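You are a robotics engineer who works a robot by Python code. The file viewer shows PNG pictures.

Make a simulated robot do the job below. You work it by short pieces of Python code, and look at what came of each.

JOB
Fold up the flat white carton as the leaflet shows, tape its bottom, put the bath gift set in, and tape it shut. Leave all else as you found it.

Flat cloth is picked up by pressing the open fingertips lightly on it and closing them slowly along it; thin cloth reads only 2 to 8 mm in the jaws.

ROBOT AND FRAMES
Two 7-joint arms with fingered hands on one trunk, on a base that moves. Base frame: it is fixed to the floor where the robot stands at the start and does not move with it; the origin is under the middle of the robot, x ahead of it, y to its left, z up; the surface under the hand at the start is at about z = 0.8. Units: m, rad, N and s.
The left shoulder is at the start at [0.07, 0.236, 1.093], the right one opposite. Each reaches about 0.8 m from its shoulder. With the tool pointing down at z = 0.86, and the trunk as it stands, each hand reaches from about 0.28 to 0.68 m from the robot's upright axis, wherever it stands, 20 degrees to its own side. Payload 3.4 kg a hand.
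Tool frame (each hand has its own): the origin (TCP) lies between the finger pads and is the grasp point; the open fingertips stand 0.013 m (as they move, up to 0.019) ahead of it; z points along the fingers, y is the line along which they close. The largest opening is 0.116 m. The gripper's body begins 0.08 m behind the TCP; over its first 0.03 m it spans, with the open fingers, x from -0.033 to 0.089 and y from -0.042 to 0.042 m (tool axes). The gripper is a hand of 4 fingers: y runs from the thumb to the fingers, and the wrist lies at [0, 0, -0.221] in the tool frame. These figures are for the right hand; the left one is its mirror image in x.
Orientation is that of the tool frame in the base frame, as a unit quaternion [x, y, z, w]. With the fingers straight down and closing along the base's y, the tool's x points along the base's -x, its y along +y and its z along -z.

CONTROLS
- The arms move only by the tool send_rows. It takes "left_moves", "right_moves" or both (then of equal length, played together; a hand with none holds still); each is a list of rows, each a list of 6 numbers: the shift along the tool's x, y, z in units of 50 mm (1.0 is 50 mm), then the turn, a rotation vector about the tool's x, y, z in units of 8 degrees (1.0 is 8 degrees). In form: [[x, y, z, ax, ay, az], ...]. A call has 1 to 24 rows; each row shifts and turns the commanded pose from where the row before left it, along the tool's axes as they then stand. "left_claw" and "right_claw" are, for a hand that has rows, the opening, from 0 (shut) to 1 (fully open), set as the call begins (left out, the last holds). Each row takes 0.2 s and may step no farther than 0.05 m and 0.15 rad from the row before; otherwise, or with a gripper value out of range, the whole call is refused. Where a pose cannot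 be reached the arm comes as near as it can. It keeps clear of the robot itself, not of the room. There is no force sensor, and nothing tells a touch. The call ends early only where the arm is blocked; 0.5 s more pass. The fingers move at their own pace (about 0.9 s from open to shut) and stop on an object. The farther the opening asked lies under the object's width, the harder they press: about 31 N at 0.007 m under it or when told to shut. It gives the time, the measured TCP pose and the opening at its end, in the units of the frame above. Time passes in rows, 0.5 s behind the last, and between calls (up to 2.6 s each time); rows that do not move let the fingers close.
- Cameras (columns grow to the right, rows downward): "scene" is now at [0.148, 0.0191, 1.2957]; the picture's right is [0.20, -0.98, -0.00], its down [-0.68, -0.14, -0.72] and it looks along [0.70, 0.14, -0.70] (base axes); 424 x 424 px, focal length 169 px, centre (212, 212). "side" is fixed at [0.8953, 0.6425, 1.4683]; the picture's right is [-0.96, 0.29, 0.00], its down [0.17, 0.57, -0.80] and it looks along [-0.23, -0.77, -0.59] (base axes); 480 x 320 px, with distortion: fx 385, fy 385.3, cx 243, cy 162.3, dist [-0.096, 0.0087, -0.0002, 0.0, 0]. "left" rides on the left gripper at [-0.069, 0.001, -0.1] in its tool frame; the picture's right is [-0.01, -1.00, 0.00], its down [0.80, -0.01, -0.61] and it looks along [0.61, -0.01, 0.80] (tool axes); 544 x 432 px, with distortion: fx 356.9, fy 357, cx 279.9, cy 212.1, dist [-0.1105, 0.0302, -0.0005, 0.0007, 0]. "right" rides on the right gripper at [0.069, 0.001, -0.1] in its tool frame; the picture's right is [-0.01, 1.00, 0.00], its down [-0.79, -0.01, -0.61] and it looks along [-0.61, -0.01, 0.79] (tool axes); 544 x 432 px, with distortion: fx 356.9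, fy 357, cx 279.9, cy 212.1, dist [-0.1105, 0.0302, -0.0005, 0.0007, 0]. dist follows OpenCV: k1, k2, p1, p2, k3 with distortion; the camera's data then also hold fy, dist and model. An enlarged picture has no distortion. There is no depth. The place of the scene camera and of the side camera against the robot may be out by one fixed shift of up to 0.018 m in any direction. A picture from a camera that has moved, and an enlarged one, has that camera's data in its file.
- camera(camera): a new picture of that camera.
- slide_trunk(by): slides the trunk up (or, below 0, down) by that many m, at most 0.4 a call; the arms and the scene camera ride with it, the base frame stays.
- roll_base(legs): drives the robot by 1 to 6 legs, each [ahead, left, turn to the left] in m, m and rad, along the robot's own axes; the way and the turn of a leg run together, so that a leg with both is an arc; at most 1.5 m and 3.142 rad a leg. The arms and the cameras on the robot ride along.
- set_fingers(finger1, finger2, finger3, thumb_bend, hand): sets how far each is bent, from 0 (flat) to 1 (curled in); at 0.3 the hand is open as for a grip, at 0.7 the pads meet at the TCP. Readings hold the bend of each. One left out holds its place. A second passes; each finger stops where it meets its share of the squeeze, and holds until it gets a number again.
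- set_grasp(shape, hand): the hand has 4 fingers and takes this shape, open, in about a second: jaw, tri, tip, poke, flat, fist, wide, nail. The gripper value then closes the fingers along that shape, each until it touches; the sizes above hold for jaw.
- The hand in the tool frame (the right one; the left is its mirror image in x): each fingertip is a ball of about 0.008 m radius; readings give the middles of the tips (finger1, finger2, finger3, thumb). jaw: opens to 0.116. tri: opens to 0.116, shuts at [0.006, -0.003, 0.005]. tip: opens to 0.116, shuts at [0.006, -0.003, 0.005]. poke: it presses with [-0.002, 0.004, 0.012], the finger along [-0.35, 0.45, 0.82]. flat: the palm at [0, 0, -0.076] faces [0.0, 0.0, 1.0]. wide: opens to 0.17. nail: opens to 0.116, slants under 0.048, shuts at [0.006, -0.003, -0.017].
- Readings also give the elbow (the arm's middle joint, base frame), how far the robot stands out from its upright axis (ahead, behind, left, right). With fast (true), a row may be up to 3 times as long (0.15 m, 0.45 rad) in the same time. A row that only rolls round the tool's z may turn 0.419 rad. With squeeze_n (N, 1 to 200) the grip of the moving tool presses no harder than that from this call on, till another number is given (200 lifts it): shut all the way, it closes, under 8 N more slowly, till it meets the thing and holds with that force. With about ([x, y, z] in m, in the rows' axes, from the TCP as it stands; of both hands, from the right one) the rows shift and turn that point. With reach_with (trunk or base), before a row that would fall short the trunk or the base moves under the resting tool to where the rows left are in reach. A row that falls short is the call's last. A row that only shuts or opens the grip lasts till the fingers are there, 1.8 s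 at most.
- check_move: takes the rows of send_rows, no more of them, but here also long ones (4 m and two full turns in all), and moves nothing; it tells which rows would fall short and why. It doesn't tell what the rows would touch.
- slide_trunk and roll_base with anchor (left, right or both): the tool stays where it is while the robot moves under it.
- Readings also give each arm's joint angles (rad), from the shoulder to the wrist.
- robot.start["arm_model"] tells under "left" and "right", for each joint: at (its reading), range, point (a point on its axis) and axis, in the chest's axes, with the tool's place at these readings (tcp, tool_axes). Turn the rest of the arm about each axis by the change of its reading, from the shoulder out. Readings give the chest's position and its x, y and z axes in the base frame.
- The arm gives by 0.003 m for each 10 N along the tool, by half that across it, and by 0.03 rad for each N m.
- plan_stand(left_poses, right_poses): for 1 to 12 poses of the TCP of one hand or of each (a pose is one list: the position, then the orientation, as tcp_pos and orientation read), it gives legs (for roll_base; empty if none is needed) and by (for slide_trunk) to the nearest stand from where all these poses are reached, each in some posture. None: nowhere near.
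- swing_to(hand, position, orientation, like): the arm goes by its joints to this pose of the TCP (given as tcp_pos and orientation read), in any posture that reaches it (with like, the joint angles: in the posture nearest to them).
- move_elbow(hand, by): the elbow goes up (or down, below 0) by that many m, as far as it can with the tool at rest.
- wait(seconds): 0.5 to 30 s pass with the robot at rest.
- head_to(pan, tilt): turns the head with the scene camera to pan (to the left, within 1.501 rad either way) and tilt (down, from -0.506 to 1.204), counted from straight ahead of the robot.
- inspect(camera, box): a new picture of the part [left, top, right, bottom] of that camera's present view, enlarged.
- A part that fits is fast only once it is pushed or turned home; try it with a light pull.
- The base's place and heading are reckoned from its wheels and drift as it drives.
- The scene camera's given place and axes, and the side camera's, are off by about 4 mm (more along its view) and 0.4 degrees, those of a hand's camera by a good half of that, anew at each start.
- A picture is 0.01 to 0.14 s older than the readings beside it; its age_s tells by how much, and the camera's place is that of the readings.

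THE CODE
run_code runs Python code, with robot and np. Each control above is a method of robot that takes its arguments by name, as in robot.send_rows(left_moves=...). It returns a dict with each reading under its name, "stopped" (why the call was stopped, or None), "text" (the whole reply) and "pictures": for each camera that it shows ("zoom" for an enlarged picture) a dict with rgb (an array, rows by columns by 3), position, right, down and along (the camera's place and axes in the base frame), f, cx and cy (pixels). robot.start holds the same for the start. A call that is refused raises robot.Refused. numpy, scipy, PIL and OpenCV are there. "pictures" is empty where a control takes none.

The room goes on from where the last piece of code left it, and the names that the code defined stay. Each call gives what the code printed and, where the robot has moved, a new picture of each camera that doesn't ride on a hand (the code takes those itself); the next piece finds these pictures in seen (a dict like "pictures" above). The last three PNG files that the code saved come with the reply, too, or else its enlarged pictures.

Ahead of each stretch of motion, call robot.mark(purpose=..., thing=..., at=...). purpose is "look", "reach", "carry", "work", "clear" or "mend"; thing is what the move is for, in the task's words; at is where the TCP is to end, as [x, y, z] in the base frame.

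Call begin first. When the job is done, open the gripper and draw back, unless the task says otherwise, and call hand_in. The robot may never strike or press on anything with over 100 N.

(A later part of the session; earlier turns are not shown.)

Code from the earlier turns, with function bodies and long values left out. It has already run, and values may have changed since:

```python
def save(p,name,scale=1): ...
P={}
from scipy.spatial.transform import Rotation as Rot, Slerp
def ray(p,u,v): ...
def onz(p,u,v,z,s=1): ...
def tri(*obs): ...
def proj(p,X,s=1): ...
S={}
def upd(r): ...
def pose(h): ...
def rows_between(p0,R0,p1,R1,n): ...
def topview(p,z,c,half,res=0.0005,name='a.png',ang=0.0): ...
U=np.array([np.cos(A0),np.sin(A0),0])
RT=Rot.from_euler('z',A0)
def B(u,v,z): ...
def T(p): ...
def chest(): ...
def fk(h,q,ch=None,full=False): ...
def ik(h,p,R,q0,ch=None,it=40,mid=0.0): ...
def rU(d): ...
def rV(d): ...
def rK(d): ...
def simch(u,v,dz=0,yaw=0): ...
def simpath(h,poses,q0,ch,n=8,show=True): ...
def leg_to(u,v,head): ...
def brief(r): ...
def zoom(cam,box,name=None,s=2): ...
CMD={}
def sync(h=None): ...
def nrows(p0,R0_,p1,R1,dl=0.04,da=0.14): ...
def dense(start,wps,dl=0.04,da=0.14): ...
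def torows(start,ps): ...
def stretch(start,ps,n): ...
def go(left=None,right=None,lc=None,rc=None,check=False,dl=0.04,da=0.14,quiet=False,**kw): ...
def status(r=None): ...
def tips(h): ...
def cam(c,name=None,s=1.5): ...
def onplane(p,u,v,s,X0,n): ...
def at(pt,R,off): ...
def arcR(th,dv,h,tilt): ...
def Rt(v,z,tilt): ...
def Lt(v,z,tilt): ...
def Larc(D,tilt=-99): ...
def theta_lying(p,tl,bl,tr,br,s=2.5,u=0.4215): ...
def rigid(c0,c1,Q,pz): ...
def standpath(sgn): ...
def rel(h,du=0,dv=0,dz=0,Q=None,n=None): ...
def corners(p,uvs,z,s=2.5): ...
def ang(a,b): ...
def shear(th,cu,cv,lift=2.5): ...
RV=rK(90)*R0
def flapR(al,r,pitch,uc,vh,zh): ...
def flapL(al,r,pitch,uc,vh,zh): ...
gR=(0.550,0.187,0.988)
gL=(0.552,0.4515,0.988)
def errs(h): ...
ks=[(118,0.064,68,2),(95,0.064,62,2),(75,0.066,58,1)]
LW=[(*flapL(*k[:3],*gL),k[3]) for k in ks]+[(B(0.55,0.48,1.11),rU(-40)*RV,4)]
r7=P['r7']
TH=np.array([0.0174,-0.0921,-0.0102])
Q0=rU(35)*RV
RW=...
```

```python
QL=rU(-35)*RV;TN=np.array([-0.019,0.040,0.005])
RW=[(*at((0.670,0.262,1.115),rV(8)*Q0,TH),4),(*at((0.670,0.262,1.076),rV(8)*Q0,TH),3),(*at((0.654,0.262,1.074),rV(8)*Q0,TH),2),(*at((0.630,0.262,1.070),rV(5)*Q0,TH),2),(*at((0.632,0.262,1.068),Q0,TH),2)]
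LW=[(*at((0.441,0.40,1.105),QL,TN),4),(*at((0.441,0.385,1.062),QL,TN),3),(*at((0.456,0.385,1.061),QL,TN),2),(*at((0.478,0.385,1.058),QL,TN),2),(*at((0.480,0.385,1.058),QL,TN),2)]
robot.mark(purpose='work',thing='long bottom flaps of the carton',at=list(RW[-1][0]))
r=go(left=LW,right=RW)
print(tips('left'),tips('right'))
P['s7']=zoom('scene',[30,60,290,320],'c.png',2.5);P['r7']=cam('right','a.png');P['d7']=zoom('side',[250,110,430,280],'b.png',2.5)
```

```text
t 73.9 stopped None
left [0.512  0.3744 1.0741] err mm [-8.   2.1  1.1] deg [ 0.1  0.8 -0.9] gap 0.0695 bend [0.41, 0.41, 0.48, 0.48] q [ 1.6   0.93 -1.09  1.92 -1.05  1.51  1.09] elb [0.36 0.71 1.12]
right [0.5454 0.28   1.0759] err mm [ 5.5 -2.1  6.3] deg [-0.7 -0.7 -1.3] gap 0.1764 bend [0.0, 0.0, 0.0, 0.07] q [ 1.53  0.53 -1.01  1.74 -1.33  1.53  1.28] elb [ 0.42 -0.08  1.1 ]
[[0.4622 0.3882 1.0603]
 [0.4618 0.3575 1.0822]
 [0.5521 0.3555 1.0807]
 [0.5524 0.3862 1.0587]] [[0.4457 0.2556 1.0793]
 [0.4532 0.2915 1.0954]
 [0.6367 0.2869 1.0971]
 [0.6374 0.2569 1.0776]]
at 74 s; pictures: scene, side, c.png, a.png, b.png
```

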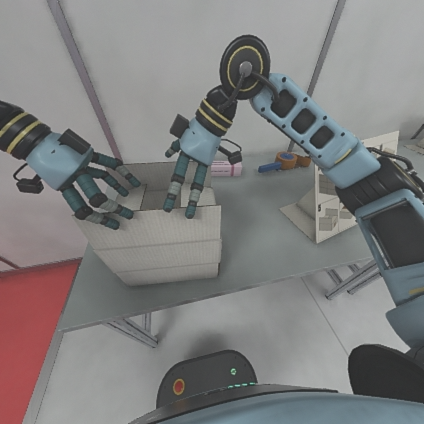

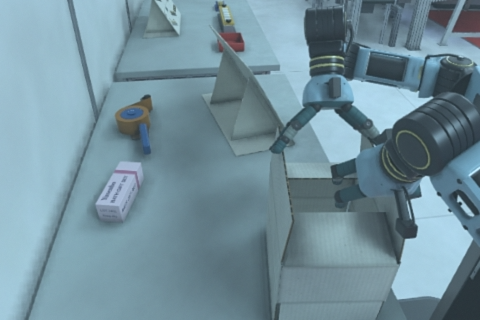

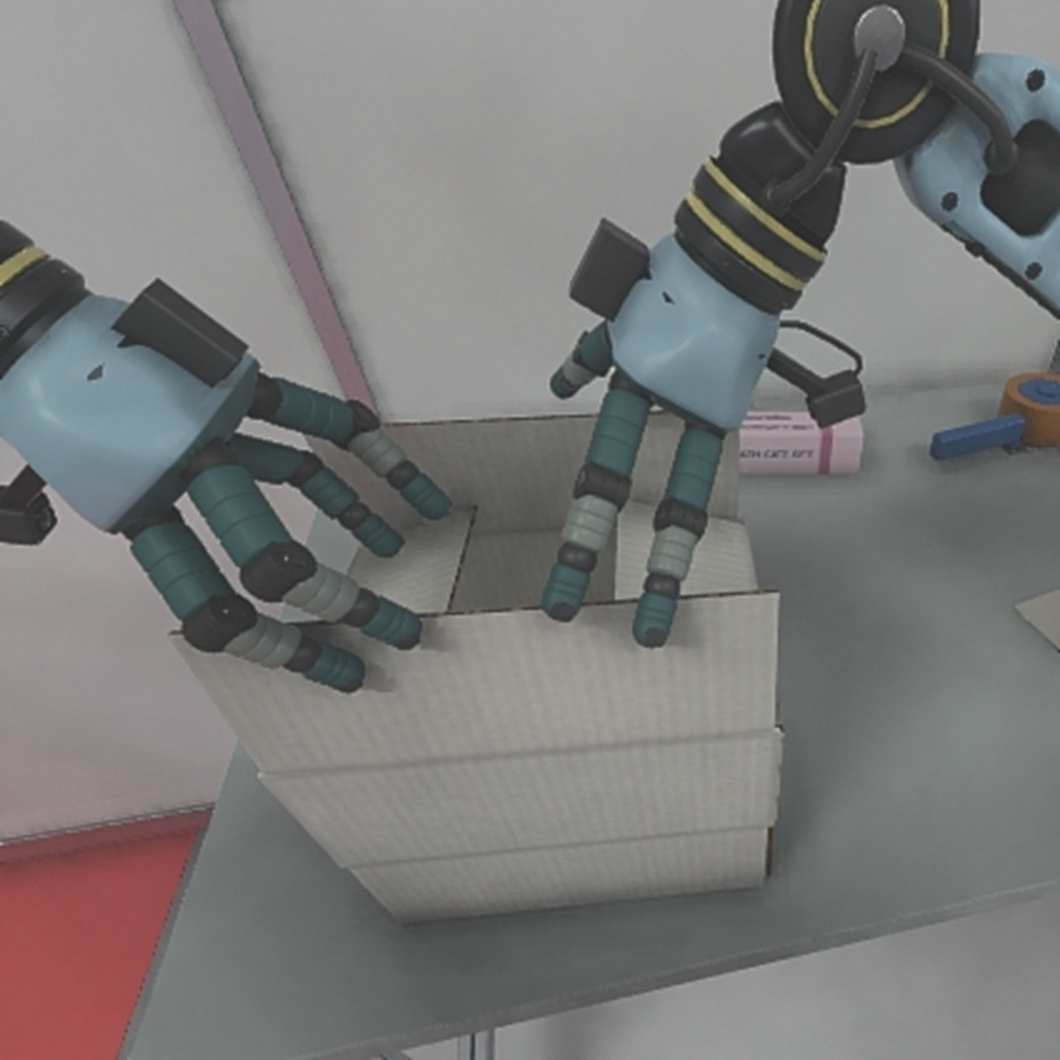

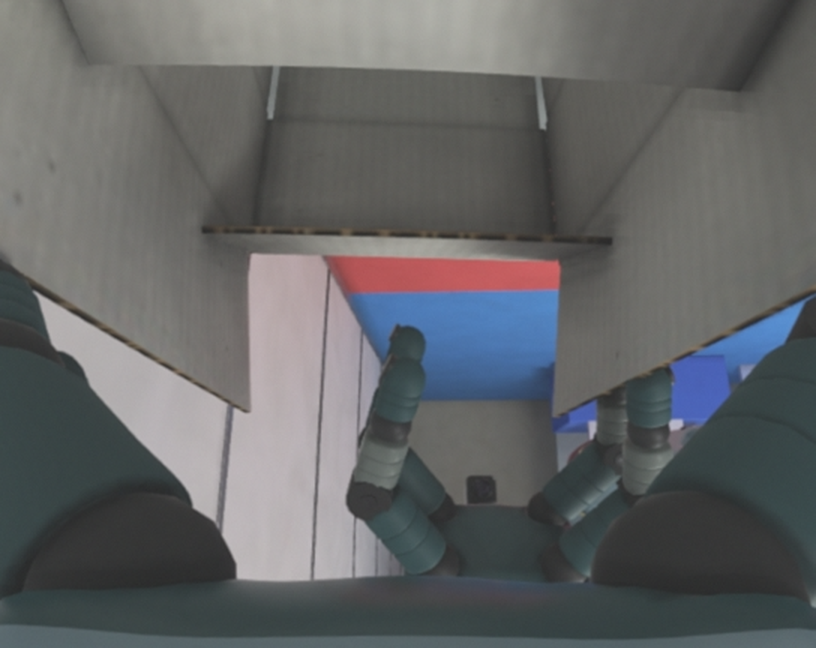

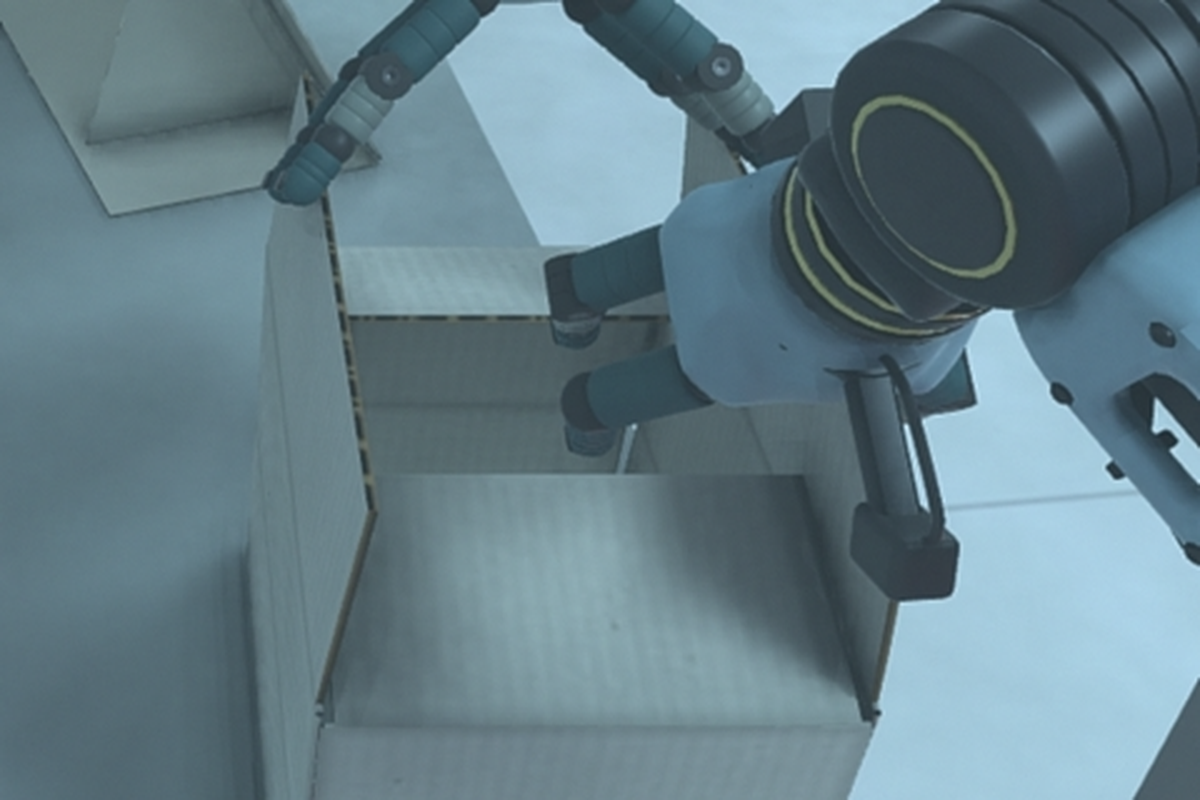

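```python
RW=[(*at((0.655,0.262,1.085),rV(3)*Q0,TH),2),(*at((0.660,0.262,1.125),rV(2)*Q0,TH),2)]
LW=[(*at((0.447,0.385,1.062),QL,TN),2),(*at((0.447,0.385,1.105),QL,TN),2)]
robot.mark(purpose='mend',thing='short bottom flaps of the carton',at=list(RW[-1][0]))
r=go(left=LW,right=RW)
P['s7']=zoom('scene',[30,60,290,320],'c.png',2.5);P['r7']=cam('right','a.png');P['l7']=cam('left','b.png')
```

```text
t 75.4 stopped None
left [0.4863 0.3735 1.1213] err mm [-0.7  1.2  1.3] deg [-0.1  0.3 -0.2] gap 0.0641 bend [0.48, 0.49, 0.48, 0.48] q [ 1.72  0.94 -1.05  1.94 -0.96  1.56  1.19] elb [0.35 0.72 1.14]
right [0.5697 0.2832 1.1296] err mm [ 1.7  1.1 -0.2] deg [-0.1 -0.  -0.1] gap 0.1689 bend [0.0, 0.0, 0.0, 0.03] q [ 1.66  0.41 -0.98  1.46 -1.25  1.65  1.2 ] elb [ 0.43 -0.05  1.13]
at 75 s; pictures: scene, side, c.png, a.png, b.png
```

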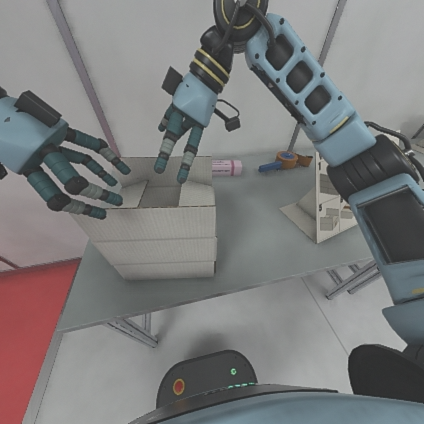

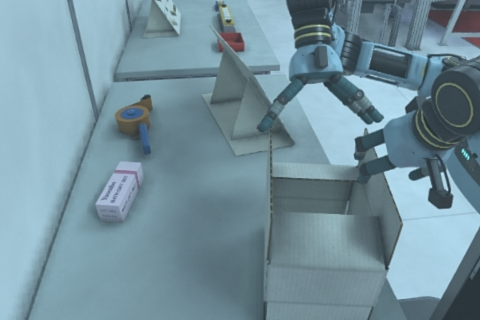

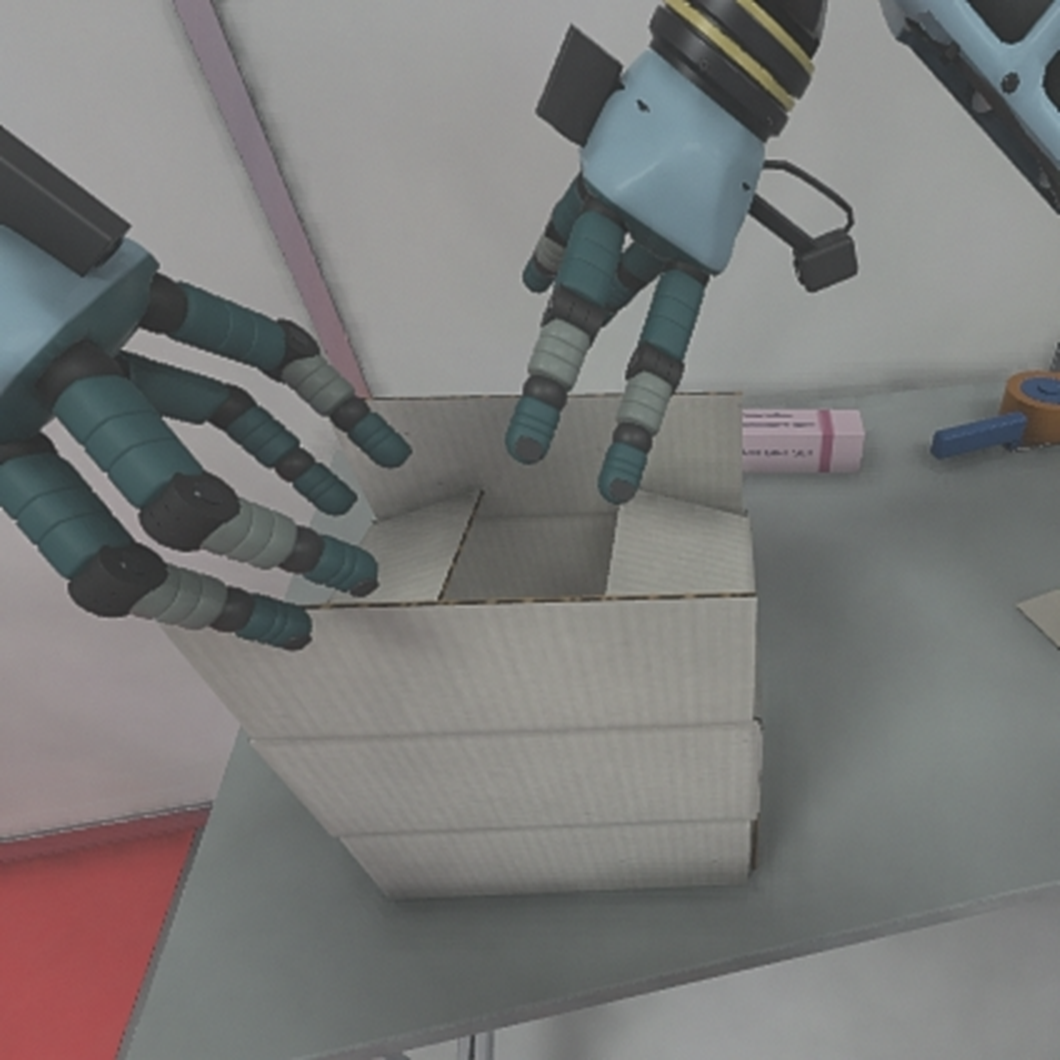

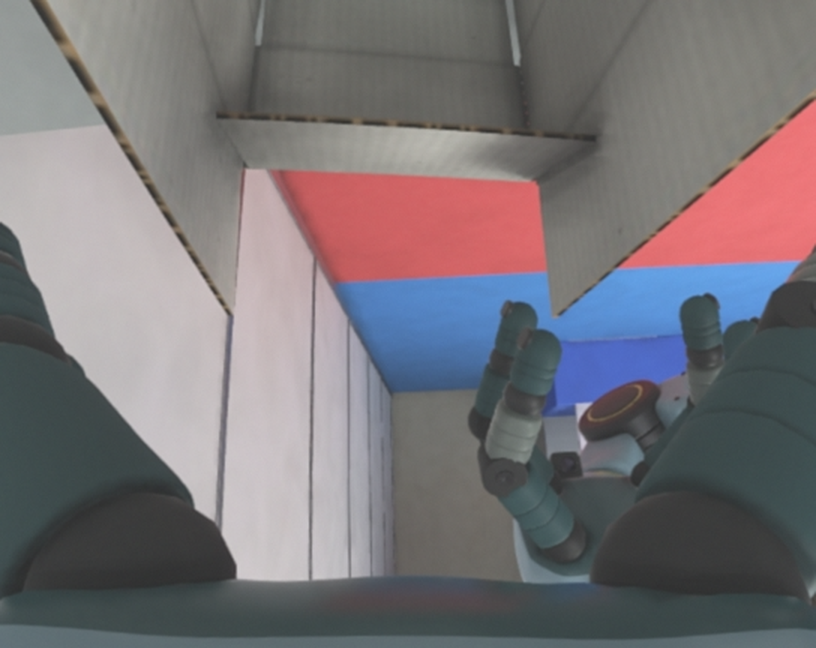

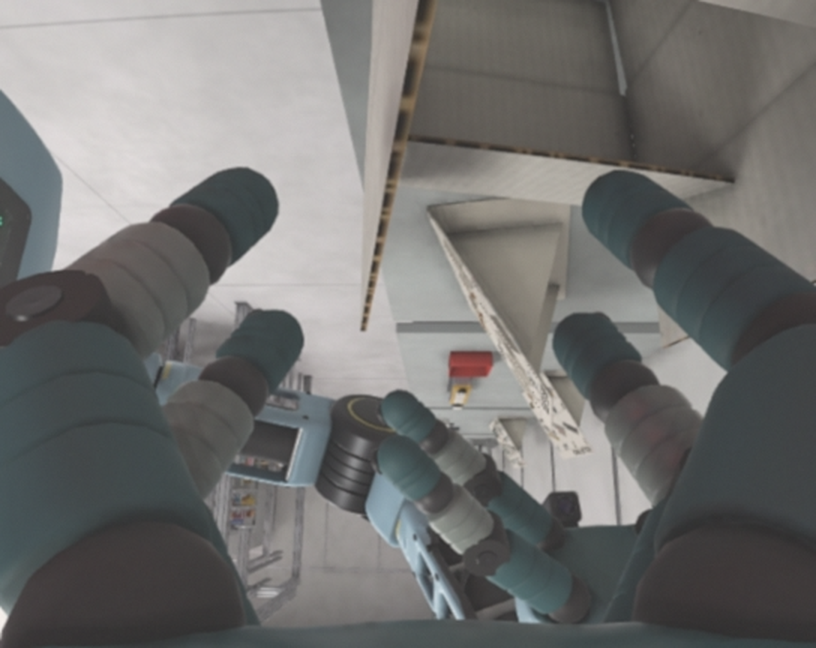

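```python
from scipy.optimize import least_squares
s7=P['s7'];r7=P['r7'];l7=P['l7']
HL=0.1335;HW=0.0915
def cw(x,pts):
    pts=np.atleast_2d(np.array(pts,float));Q=rK(x[2])*RT
    return B(x[0],x[1],0)+Q.apply(pts)
def shifted(p,d,w=None):
    q=dict(p);q['position']=np.array(p['position'])+d
    if w is not None:
        Q=Rot.from_rotvec(w)
        for k in('right','down','along'): q[k]=Q.apply(np.array(p[k]))
    return q
fr=[((0.087,0.133,0.990),(245,168)),((-0.087,0.133,0.990),(537,183)),((0.090,0.127,1.081),(232,316)),((-0.090,0.127,1.081),(558,314))]
fl=[((-0.090,-0.127,1.081),(364,330))]
fs=[((-HW,0.131,0.993),(250,741)),((-HW,-0.131,0.993),(762,720)),((-HW,0.127,0.8),(391,899)),((-HW,-0.127,0.8),(748,884)),((-0.09,-0.127,1.081),(755,595)),((0.09,-0.127,1.081),(742,394)),((-HW,0.131,0.889),(334,836)),((-HW,-0.131,0.889),(757,820))]
tl=tips('left');tr_=tips('right')
ft=[(tl[0],(290,630)),(tl[1],(355,572)),(tl[3],(335,495)),(tl[2],(390,447)),(tr_[0],(620,485)),(tr_[1],(527,443)),(tr_[2],(538,277))]
def res(x):
    sc=shifted(s7,x[3:6],x[6:9]);o=[]
    o+=[(proj(r7,cw(x,a),1.5)[0]-b) for a,b in fr];o+=[(proj(l7,cw(x,a),1.5)[0]-b) for a,b in fl]
    o+=[(proj(sc,cw(x,a),2.5)[0]-b) for a,b in fs];o+=[0.5*(proj(sc,B(*a),2.5)[0]-b) for a,b in ft]
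    return np.r_[np.ravel(o),x[6:9]/0.007*2]
so=least_squares(res,[0.56,0.32,-7,0,0,0,0,0,0],x_scale=[.01,.01,1,.01,.01,.01,.01,.01,.01]);print(so.x,np.round(so.fun,1))
CX=so.x[:3];SD=so.x[3:6];SW=so.x[6:9]
```

```text
[ 0.562   0.3204 -8.2657 -0.0052  0.0019 -0.0058 -0.0098 -0.0053  0.0032] [ 5.   4.3 -5.4  0.  -1.1 -1.7 -1.2  2.2 -1.1 -3.  -0.7 -1.   0.7  1.1  0.9 -2.1  1.5 -3.7  4.1  2.9 -2.6  3.2  0.1  1.4  0.9 -0.7 -2.7 -2.9  0.2 -1.1 -0.4
  1.5 -0.4  0.4 -2.4 -0.7 -1.3 -1.3 -1.1  1.2 -2.8 -1.5  0.9]
at 75 s; pictures: none, as the robot has not moved
```

```python
def W_(x,pz):   # local carton pose (given about u=0,v=0) -> world
    Q=rK(x[2]);return (B(x[0],x[1],0)+Q.apply(pz[0]),Q*pz[1])
def sR(x,al,r,p,zh=0.988): return W_(x,flapR(al,r,p,0,-0.132,zh))
def sL(x,al,r,p,zh=0.988): return W_(x,flapL(al,r,p,0,0.132,zh))
RW=[(*W_(CX,(B(0,-0.052,1.115),rU(33)*RV)),5)];LW=[(*W_(CX,(B(0,0.055,1.118),rU(-33)*RV)),5)]
for k in [(70,0.064,60,3),(100,0.063,66,2),(130,0.060,75,2),(152,0.057,82,2)]:
    RW.append((*sR(CX,*k[:3]),k[3]));LW.append((*sL(CX,*k[:3]),k[3]))
robot.mark(purpose='mend',thing='short bottom flaps of the carton',at=list(RW[-1][0]))
r=go(left=LW,right=RW,rc=0.55)
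if max(np.linalg.norm(errs('left')),np.linalg.norm(errs('right')))<5:
    r=go(left=[(*sL(CX,170,0.055,88),3)],right=[(*sR(CX,170,0.055,88),3)])
P['r7']=cam('right','a.png');P['l7']=cam('left','b.png')
```

```text
t 78.8 stopped None
left [0.5741 0.3999 0.9513] err mm [0.8 1.9 1.3] deg [-0.1 -0.2 -0.5] gap 0.0636 bend [0.48, 0.49, 0.48, 0.48] q [ 1.61  0.71 -1.39  1.74 -1.42  1.66  0.89] elb [0.4  0.67 1.11]
right [0.5507 0.2432 0.9513] err mm [-0.1  0.3  1.3] deg [ 0.1  0.3 -0.3] gap 0.0634 bend [0.47, 0.48, 0.48, 0.48] q [ 1.54  0.47 -1.3   1.74 -1.53  1.69  1.43] elb [ 0.43 -0.06  1.09]
t 80.1 stopped None
left [0.5744 0.4131 0.941 ] err mm [-1.1 -0.2 -0.2] deg [ 0.  -0.2 -0.3] gap 0.0637 bend [0.48, 0.49, 0.48, 0.48] q [ 1.63  0.7  -1.43  1.74 -1.48  1.71  0.91] elb [0.4  0.67 1.11]
right [0.5483 0.2298 0.9411] err mm [-0.2  2.2 -0.1] deg [-0.1  0.3 -0.3] gap 0.0629 bend [0.48, 0.48, 0.48, 0.48] q [ 1.56  0.45 -1.34  1.72 -1.54  1.76  1.43] elb [ 0.43 -0.05  1.1 ]
at 80 s; pictures: scene, side, a.png, b.png
```

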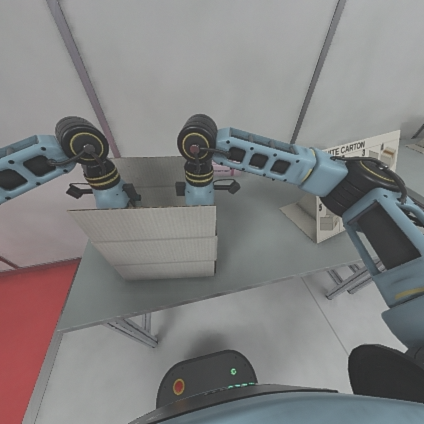

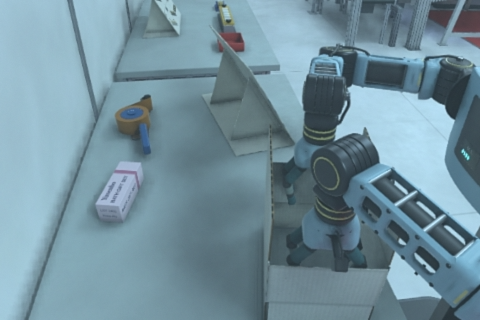

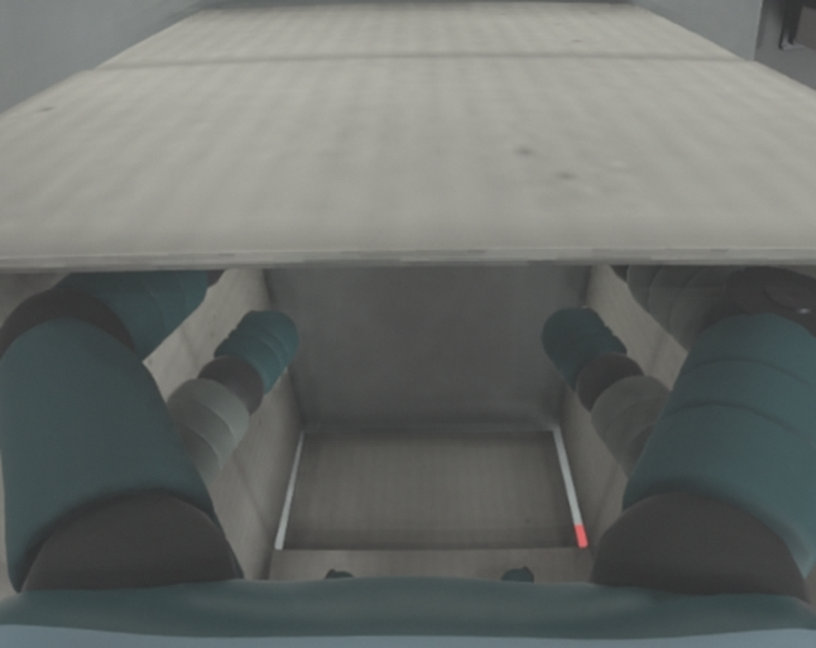

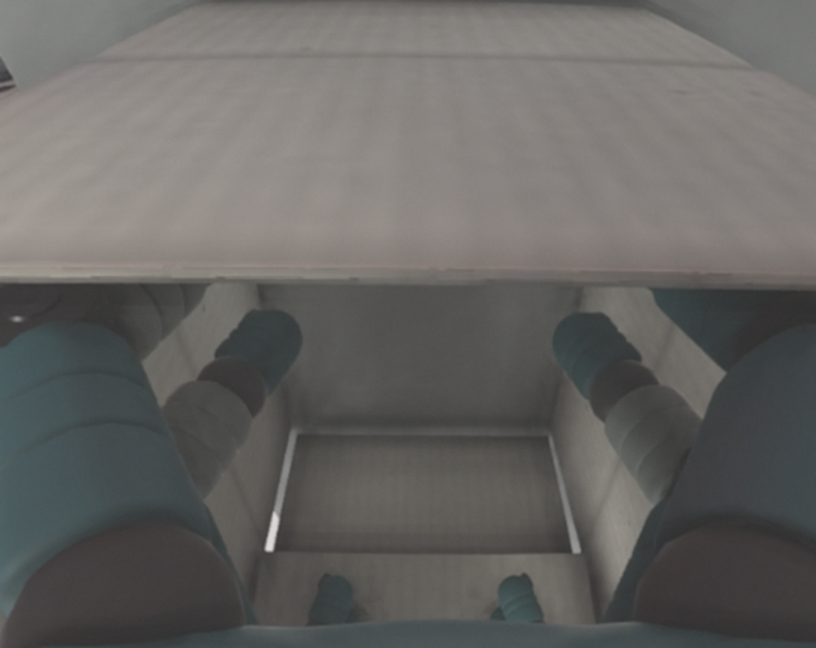

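```python
RW=[];LW=[]
for k in [(150,0.057,82,2),(125,0.060,74,2),(98,0.063,66,2),(72,0.064,60,1)]:
    RW.append((*sR(CX,*k[:3]),k[3]));LW.append((*sL(CX,*k[:3]),k[3]))
RW.append((*W_(CX,(B(0,-0.052,1.115),rU(35)*RV)),3));LW.append((*W_(CX,(B(0,0.055,1.118),rU(-35)*RV)),3))
robot.mark(purpose='clear',thing='short bottom flaps of the carton',at=list(RW[-1][0]))
r=go(left=LW,right=RW)
P['s7']=zoom('scene',[30,60,290,320],'c.png',2.5);P['r7']=cam('right','a.png');P['l7']=cam('left','b.png')
```

```text
t 82.8 stopped None
left [0.5706 0.3755 1.1181] err mm [0.7 0.6 0.1] deg [ 0.  -0.1 -0. ] gap 0.0632 bend [0.48, 0.49, 0.48, 0.48] q [ 1.7   0.71 -1.09  1.51 -1.04  1.7   0.86] elb [0.39 0.67 1.13]
right [0.5544 0.2695 1.1144] err mm [-0.1  0.5 -0.6] deg [-0.1 -0.1 -0.4] gap 0.0634 bend [0.48, 0.48, 0.48, 0.48] q [ 1.62  0.53 -0.98  1.7  -1.32  1.57  1.4 ] elb [ 0.42 -0.08  1.12]
at 83 s; pictures: scene, side, c.png, a.png, b.png
```

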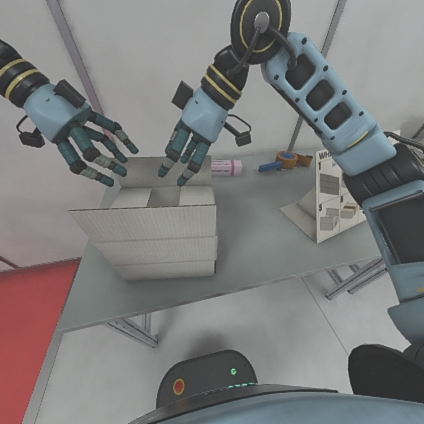

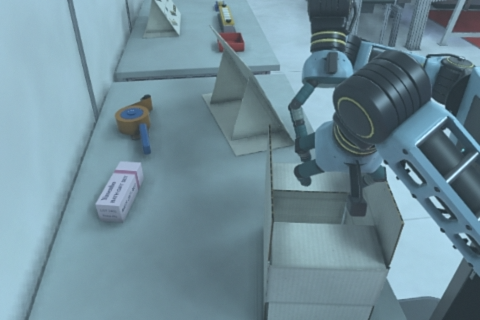

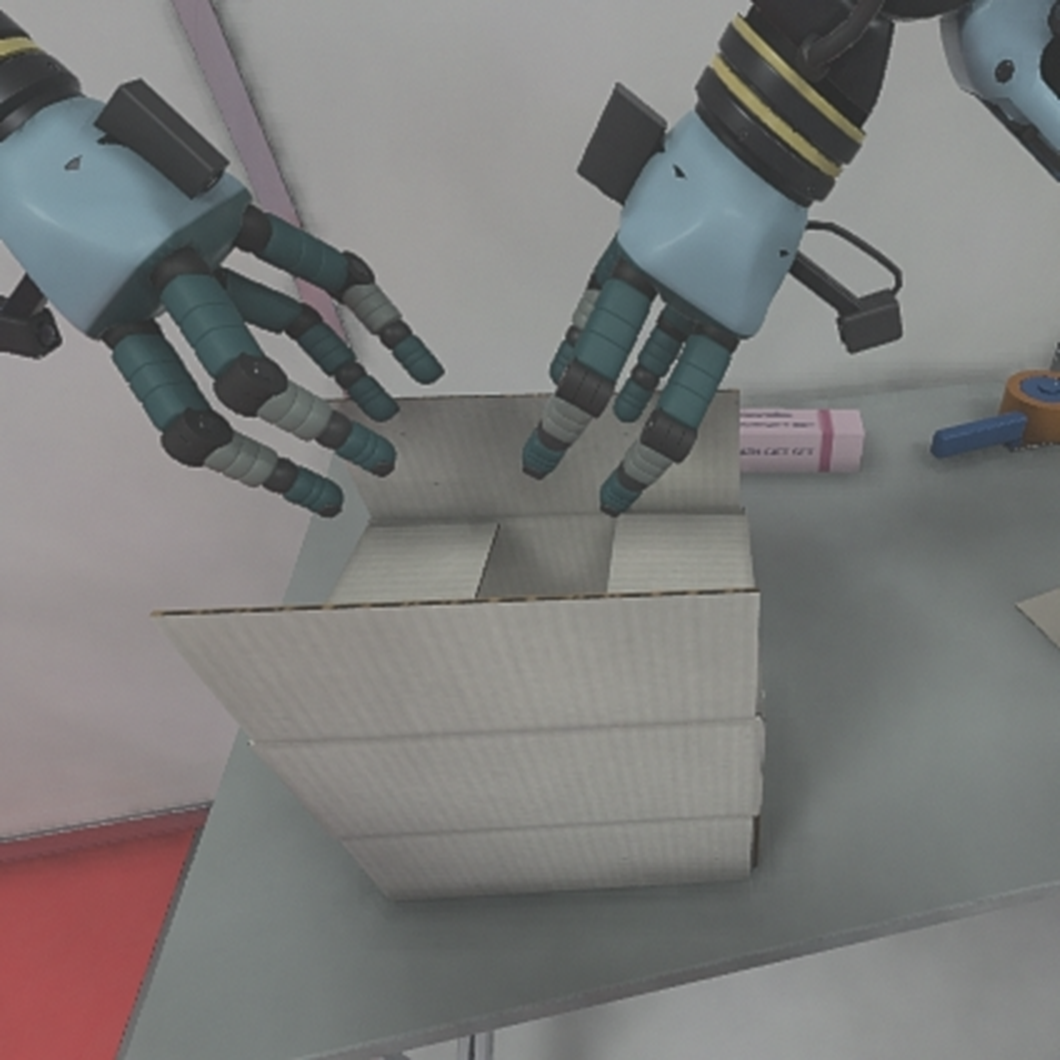

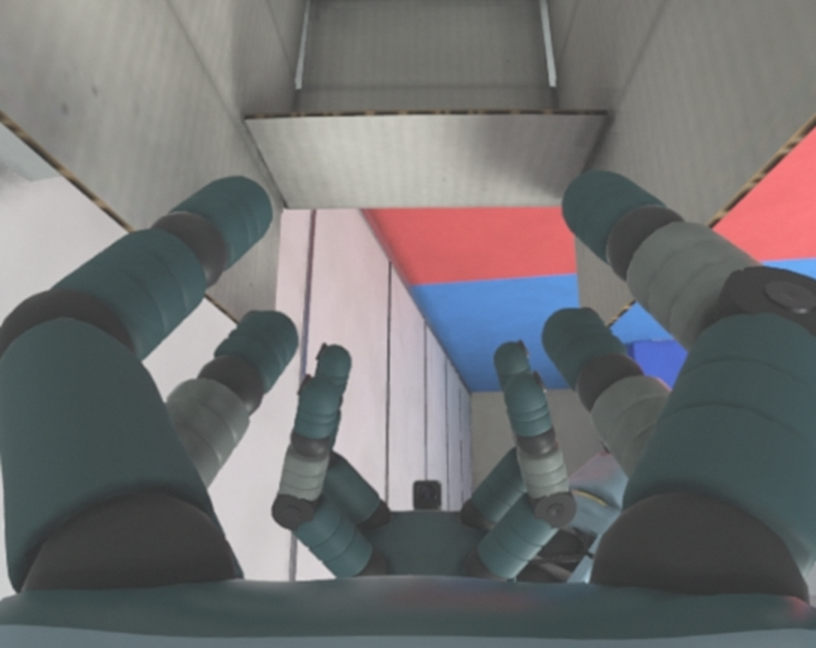

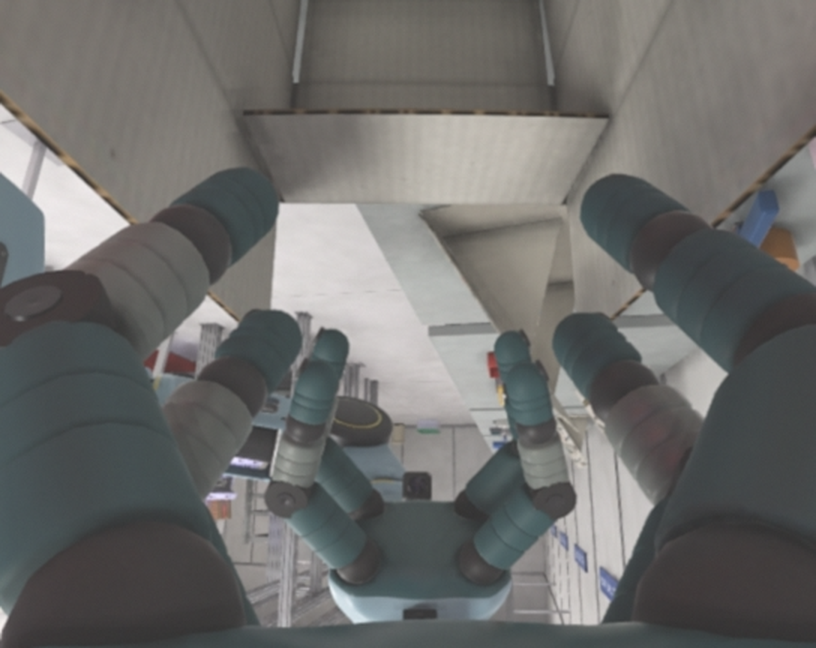

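```python
TF=np.array([0.019,-0.066,0.005]);QL2=rV(-25)*QL
def longR(x,dz=0):
    return [(*W_(x,at((0.117,-0.055,1.108+dz),rV(12)*Q0,TF)),5),(*W_(x,at((0.117,-0.055,1.066+dz),rV(12)*Q0,TF)),3),(*W_(x,at((0.100,-0.055,1.065+dz),rV(12)*Q0,TF)),1),(*W_(x,at((0.078,-0.055,1.062+dz),rV(12)*Q0,TF)),2),(*W_(x,at((0.060,-0.055,1.055+dz),rV(9)*Q0,TF)),2),(*W_(x,at((0.063,-0.055,1.052+dz),Q0,TF)),2)]
def longL(x,dz=0):
    return [(*W_(x,at((-0.113,0.065,1.104+dz),QL2,TN)),5),(*W_(x,at((-0.113,0.062,1.062+dz),QL2,TN)),3),(*W_(x,at((-0.097,0.062,1.062+dz),QL2,TN)),1),(*W_(x,at((-0.075,0.062,1.060+dz),QL2,TN)),2),(*W_(x,at((-0.057,0.062,1.053+dz),QL2,TN)),2),(*W_(x,at((-0.057,0.062,1.053+dz),QL2,TN)),2)]
RW=longR(CX);LW=longL(CX)
go(left=LW,right=RW,check=True)
robot.mark(purpose='work',thing='long bottom flaps of the carton',at=list(RW[-1][0]))
r=go(left=LW[:4],right=RW[:4],rc=1.0)
if max(np.linalg.norm(errs('left')),np.linalg.norm(errs('right')))<5:
    r=go(left=LW[4:],right=RW[4:])
P['s7']=zoom('scene',[30,60,290,320],'c.png',2.5);P['r7']=cam('right','a.png');P['l7']=cam('left','b.png')
```

```text
15 rows: every row is in reach
left fingertips at the last pose, as now bent (base frame): [[0.581, 0.281, 1.053], [0.563, 0.255, 1.073], [0.63, 0.231, 1.106], [0.649, 0.257, 1.088]]
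right fingertips at the last pose, as now bent (base frame): [[0.556, 0.167, 1.052], [0.566, 0.196, 1.074], [0.642, 0.169, 1.074], [0.631, 0.14, 1.052]]
t 85.6 stopped None
left [0.5227 0.3777 1.0914] err mm [-1.8  1.9  0.9] deg [-0.1  0.3  0. ] gap 0.0641 bend [0.45, 0.49, 0.48, 0.48] q [ 1.58  1.08 -1.01  2.12 -1.21  1.31  0.84] elb [0.32 0.74 1.11]
right [0.5746 0.2763 1.0915] err mm [2.3 0.1 1.1] deg [-0.2 -0.4 -0.3] gap 0.1154 bend [0.3, 0.3, 0.3, 0.26] q [ 1.57  0.46 -1.    1.49 -1.23  1.61  1.35] elb [ 0.43 -0.06  1.11]
t 87.2 stopped None
left [0.541  0.3743 1.0835] err mm [-1.3  1.2  0. ] deg [-0.2 -0.   0. ] gap 0.0613 bend [0.52, 0.49, 0.48, 0.48] q [ 1.56  1.05 -1.03  2.07 -1.24  1.3   0.81] elb [0.33 0.73 1.11]
right [0.5524 0.2788 1.0696] err mm [-0.6 -0.2  2.6] deg [-0.   0.9 -0.1] gap 0.1153 bend [0.27, 0.3, 0.3, 0.3] q [ 1.54  0.56 -1.03  1.77 -1.36  1.49  1.41] elb [ 0.42 -0.08  1.1 ]
at 87 s; pictures: scene, side, c.png, a.png, b.png
```

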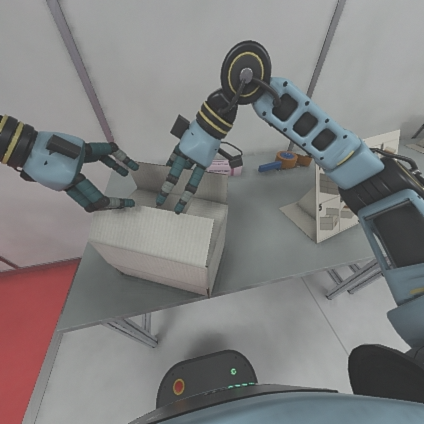

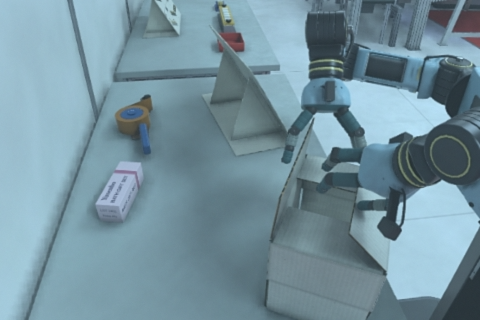

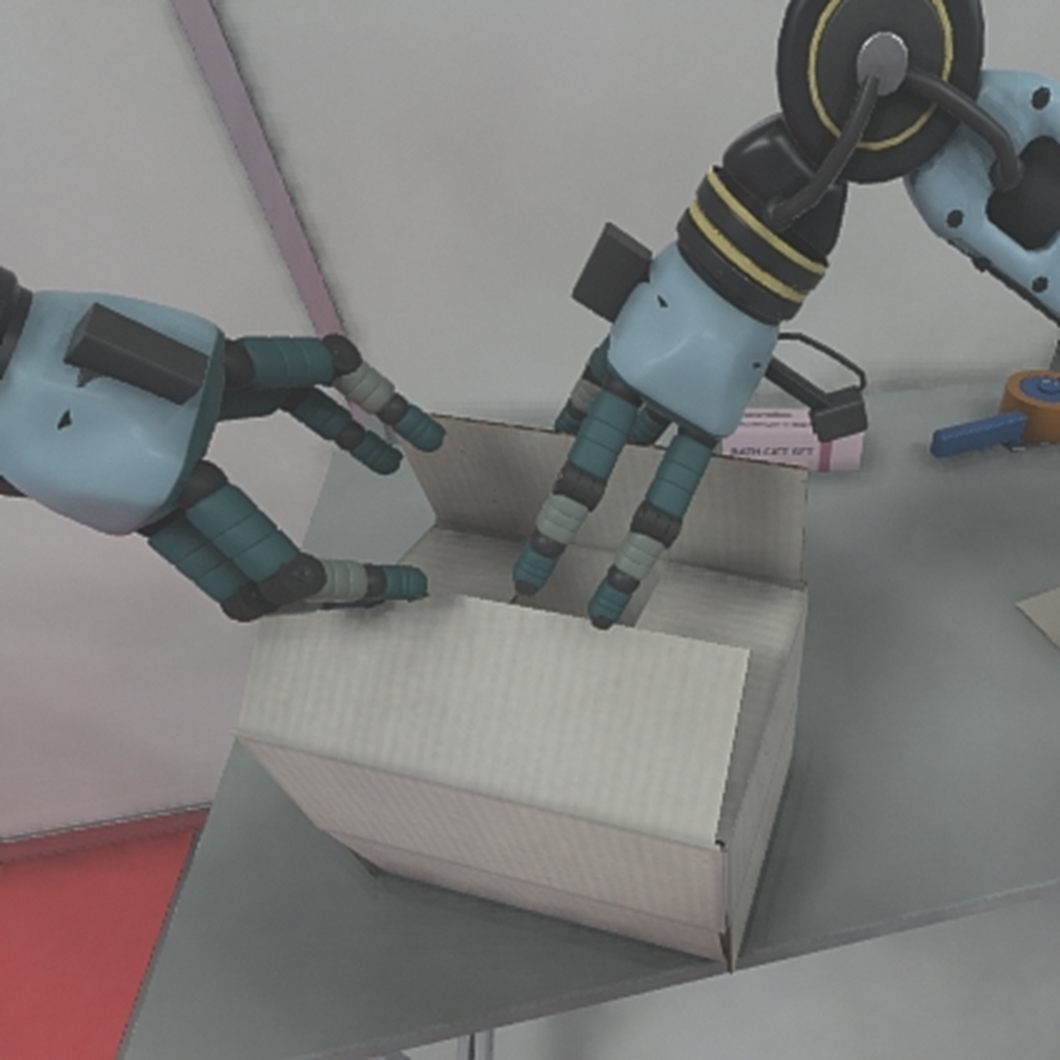

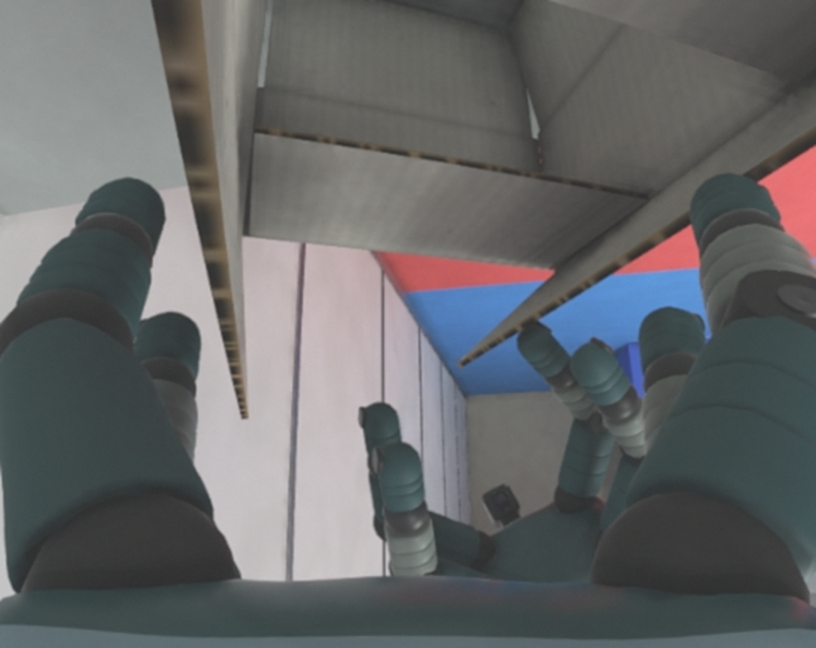

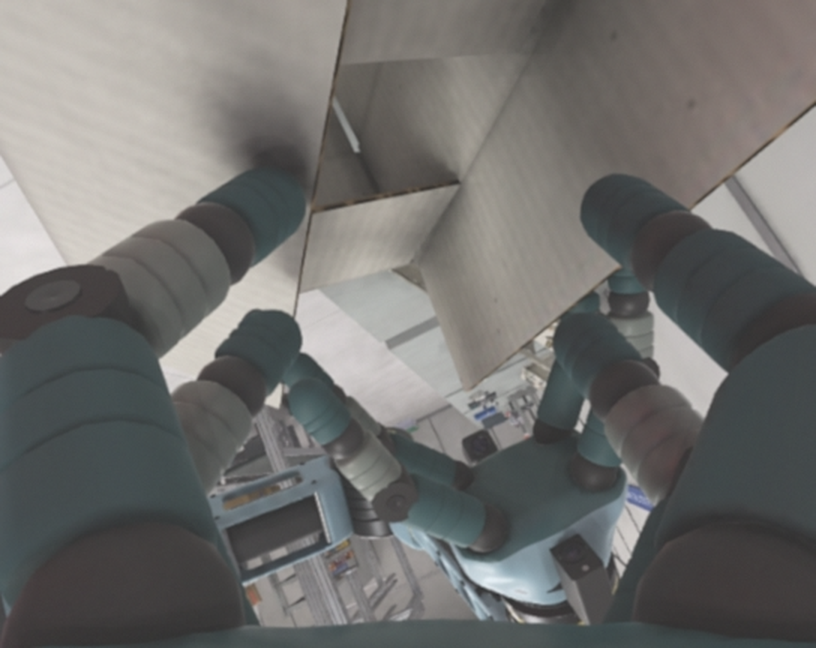

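```python
def SC(p): return shifted(p,SD,SW)
def cw6(x,pts):
    pts=np.atleast_2d(np.array(pts,float))-[0,0,0.94];Q=rK(x[2])*RT*Rot.from_euler('xy',x[4:6],degrees=True)
    return B(x[0],x[1],0.94+x[3])+Q.apply(pts)
s7=SC(P['s7']);r7=P['r7'];l7=P['l7']
fs=[((-HW,0.131,0.993),(233,733)),((-HW,-0.131,0.993),(724,845)),((0.088,-0.131,0.993),(805,585)),((0.088,0.129,0.993),(437,524)),((-HW,-0.131,0.889),(725,931))]
fr=[((0.086,0.133,0.990),(247,236)),((-0.086,0.133,0.990),(556,270))]
fl=[((0.086,-0.133,0.990),(418,262)),((-0.086,-0.133,0.990),(300,291))]
def res(x): return np.ravel([(proj(s7,cw6(x,a),2.5)[0]-b) for a,b in fs]+[(proj(r7,cw6(x,a),1.5)[0]-b) for a,b in fr]+[(proj(l7,cw6(x,a),1.5)[0]-b) for a,b in fl])
so=least_squares(res,[0.55,0.32,-25,0,0,0],x_scale=[.01,.01,1,.01,1,1],loss='soft_l1',f_scale=3);print(so.x,np.round(so.fun,1));X6=so.x
def loc(x,p):
    Q=rK(x[2])*RT*Rot.from_euler('xy',x[4:6],degrees=True);return Q.inv().apply(np.array(p)-B(x[0],x[1],0.94+x[3]))+[0,0,0.94]
for h in('left','right'): print(h,np.array([loc(X6,B(*t)) for t in tips(h)]))
print('near flap corner',loc(X6,tri((s7,749,650,2.5),(l7,286,392,1.5))[0]),'far flap corner',loc(X6,tri((s7,807,468,2.5),(l7,470,388,1.5))[0]))
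print('feet',T(onz(s7,727,966,0.8,2.5)),T(onz(s7,378,872,0.8,2.5)),'table edge',T(onz(s7,800,952,0.8,2.5)))
zoom('scene',[70,220,250,310],'a.png',2.5);zoom('side',[240,200,420,320],'b.png',2.5);
```

```text
[  0.5271   0.3148 -24.6505  -0.003    0.063   -0.0971] [   3.9   -1.4    2.7   -0.8   -8.1    1.2   -8.2    0.9    3.3   -0.8   -0.2    4.4  -11.5   -1.4   -5.1   -3.1 -158.8   46.7]
left [[-0.0397  0.0654  1.0586]
 [-0.0432  0.0309  1.0755]
 [ 0.0253  0.052   1.11  ]
 [ 0.0253  0.084   1.0911]]
right [[-0.0245 -0.0549  1.0605]
 [-0.0295 -0.0228  1.0802]
 [ 0.0971  0.0136  1.0795]
 [ 0.1051 -0.0156  1.0559]]
near flap corner [-0.0228 -0.1245  1.0493] far flap corner [ 0.0817 -0.1317  1.0841]
feet [0.3982 0.2339 0.8   ] [0.5099 0.4712 0.8   ] table edge [0.3975 0.184  0.8   ]
at 87 s; pictures: a.png, b.png
```

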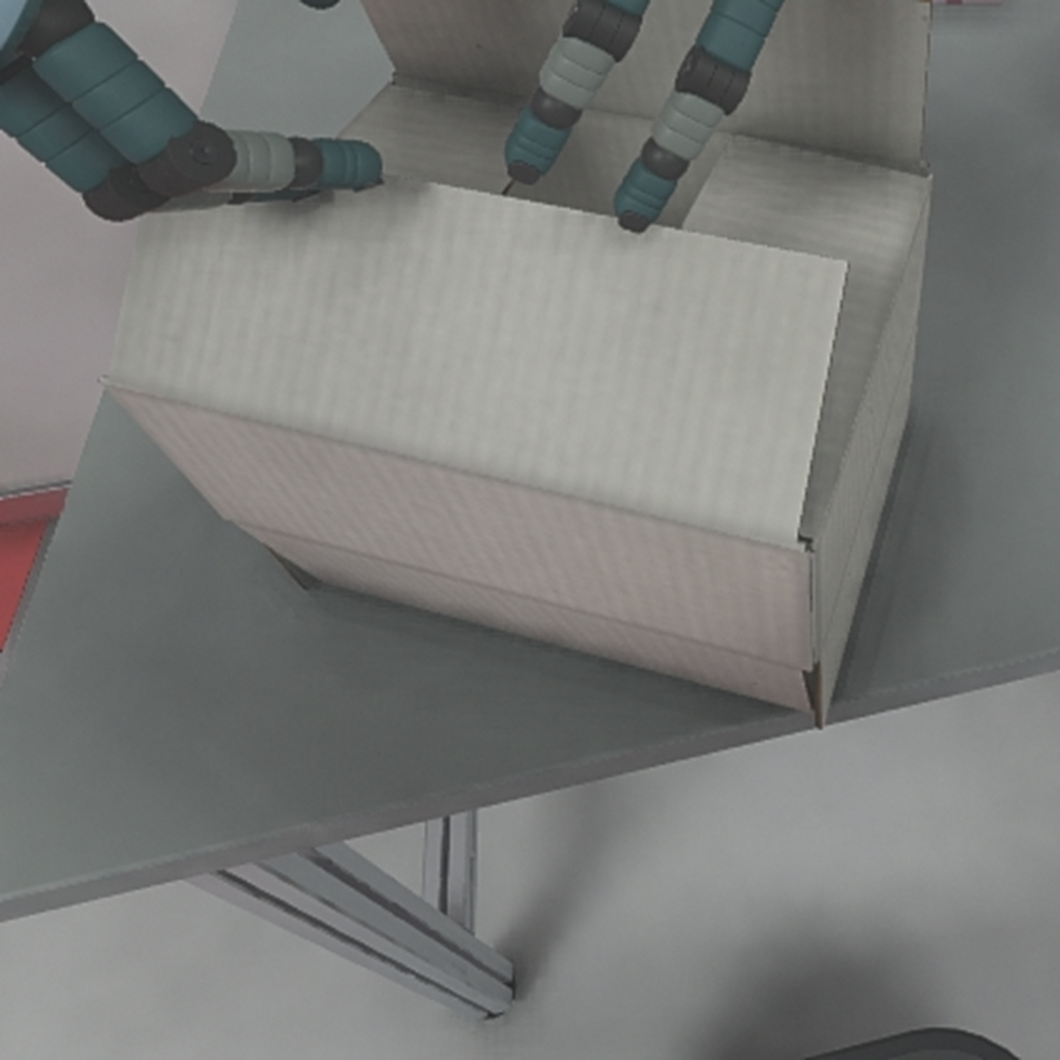

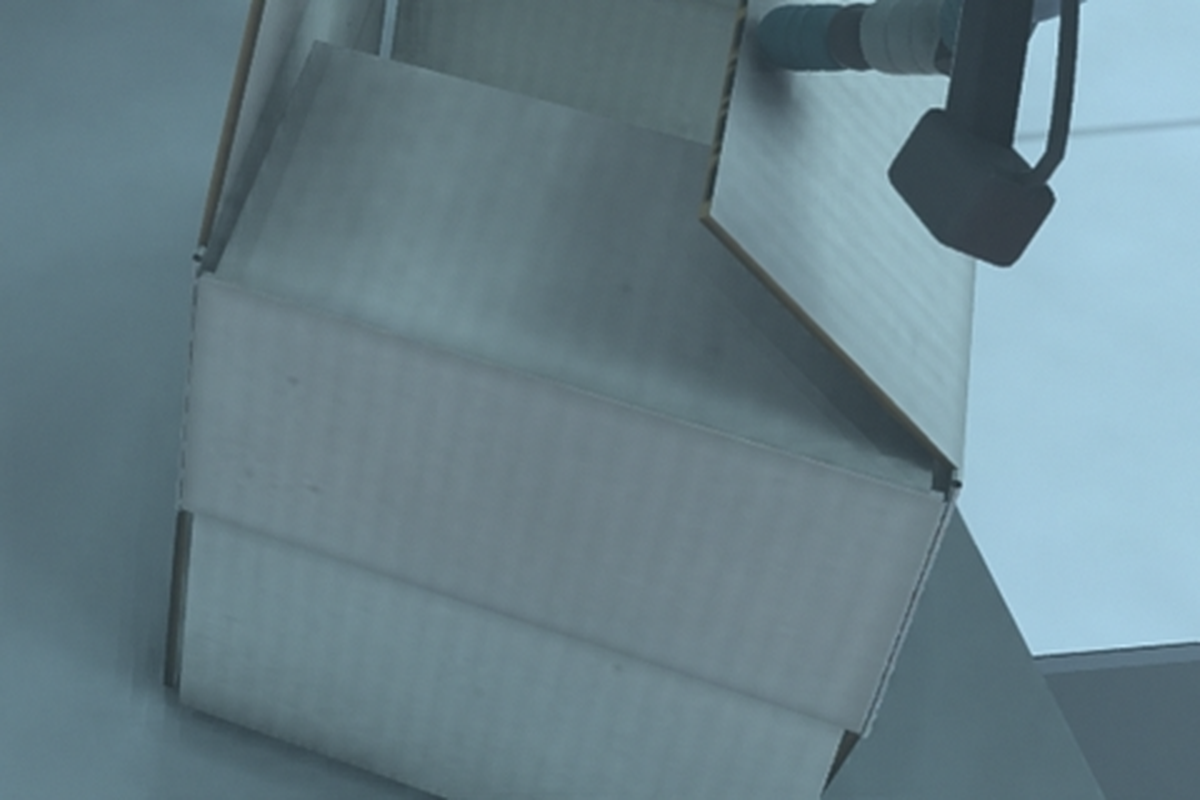

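```python
CX=np.array([0.529,0.315,-24.7]);TNr=np.array([0.019,0.066,0.005]);dz=-0.002
RW=[(*W_(CX,at((-0.030,-0.052,1.066+dz),rV(1)*Q0,TNr)),2),(*W_(CX,at((-0.052,-0.04,1.047+dz),rV(-8)*Q0,TNr)),3),(*W_(CX,at((-0.060,-0.04,1.020+dz),rV(-14)*Q0,TNr)),3),(*W_(CX,at((-0.066,-0.04,1.020+dz),Q0,TNr)),4)]
LW=[rel('left',n=5),rel('left',n=3),rel('left',0.0,0.06,0.04,n=4)]
robot.mark(purpose='work',thing='long bottom flaps of the carton',at=list(RW[-1][0]))
r=go(left=LW,right=RW)
P['s7']=zoom('scene',[30,60,290,320],'c.png',2.5);P['r7']=cam('right','a.png');P['l7']=cam('left','b.png')
```

```text
t 90.3 stopped None
left [0.5411 0.434  1.1244] err mm [-1.2  0.9  0.9] deg [-0.1 -0.1  0. ] gap 0.0633 bend [0.48, 0.49, 0.48, 0.48] q [ 1.6   1.14 -0.95  1.96 -1.11  1.44  0.67] elb [0.31 0.75 1.11]
right [0.518  0.2912 1.0378] err mm [0.4 1.  4.8] deg [-0.4  0.3 -0.1] gap 0.1145 bend [0.29, 0.3, 0.3, 0.31] q [ 1.53  0.62 -1.11  2.07 -1.58  1.4   1.9 ] elb [ 0.41 -0.1   1.1 ]
at 90 s; pictures: scene, side, c.png, a.png, b.png
```

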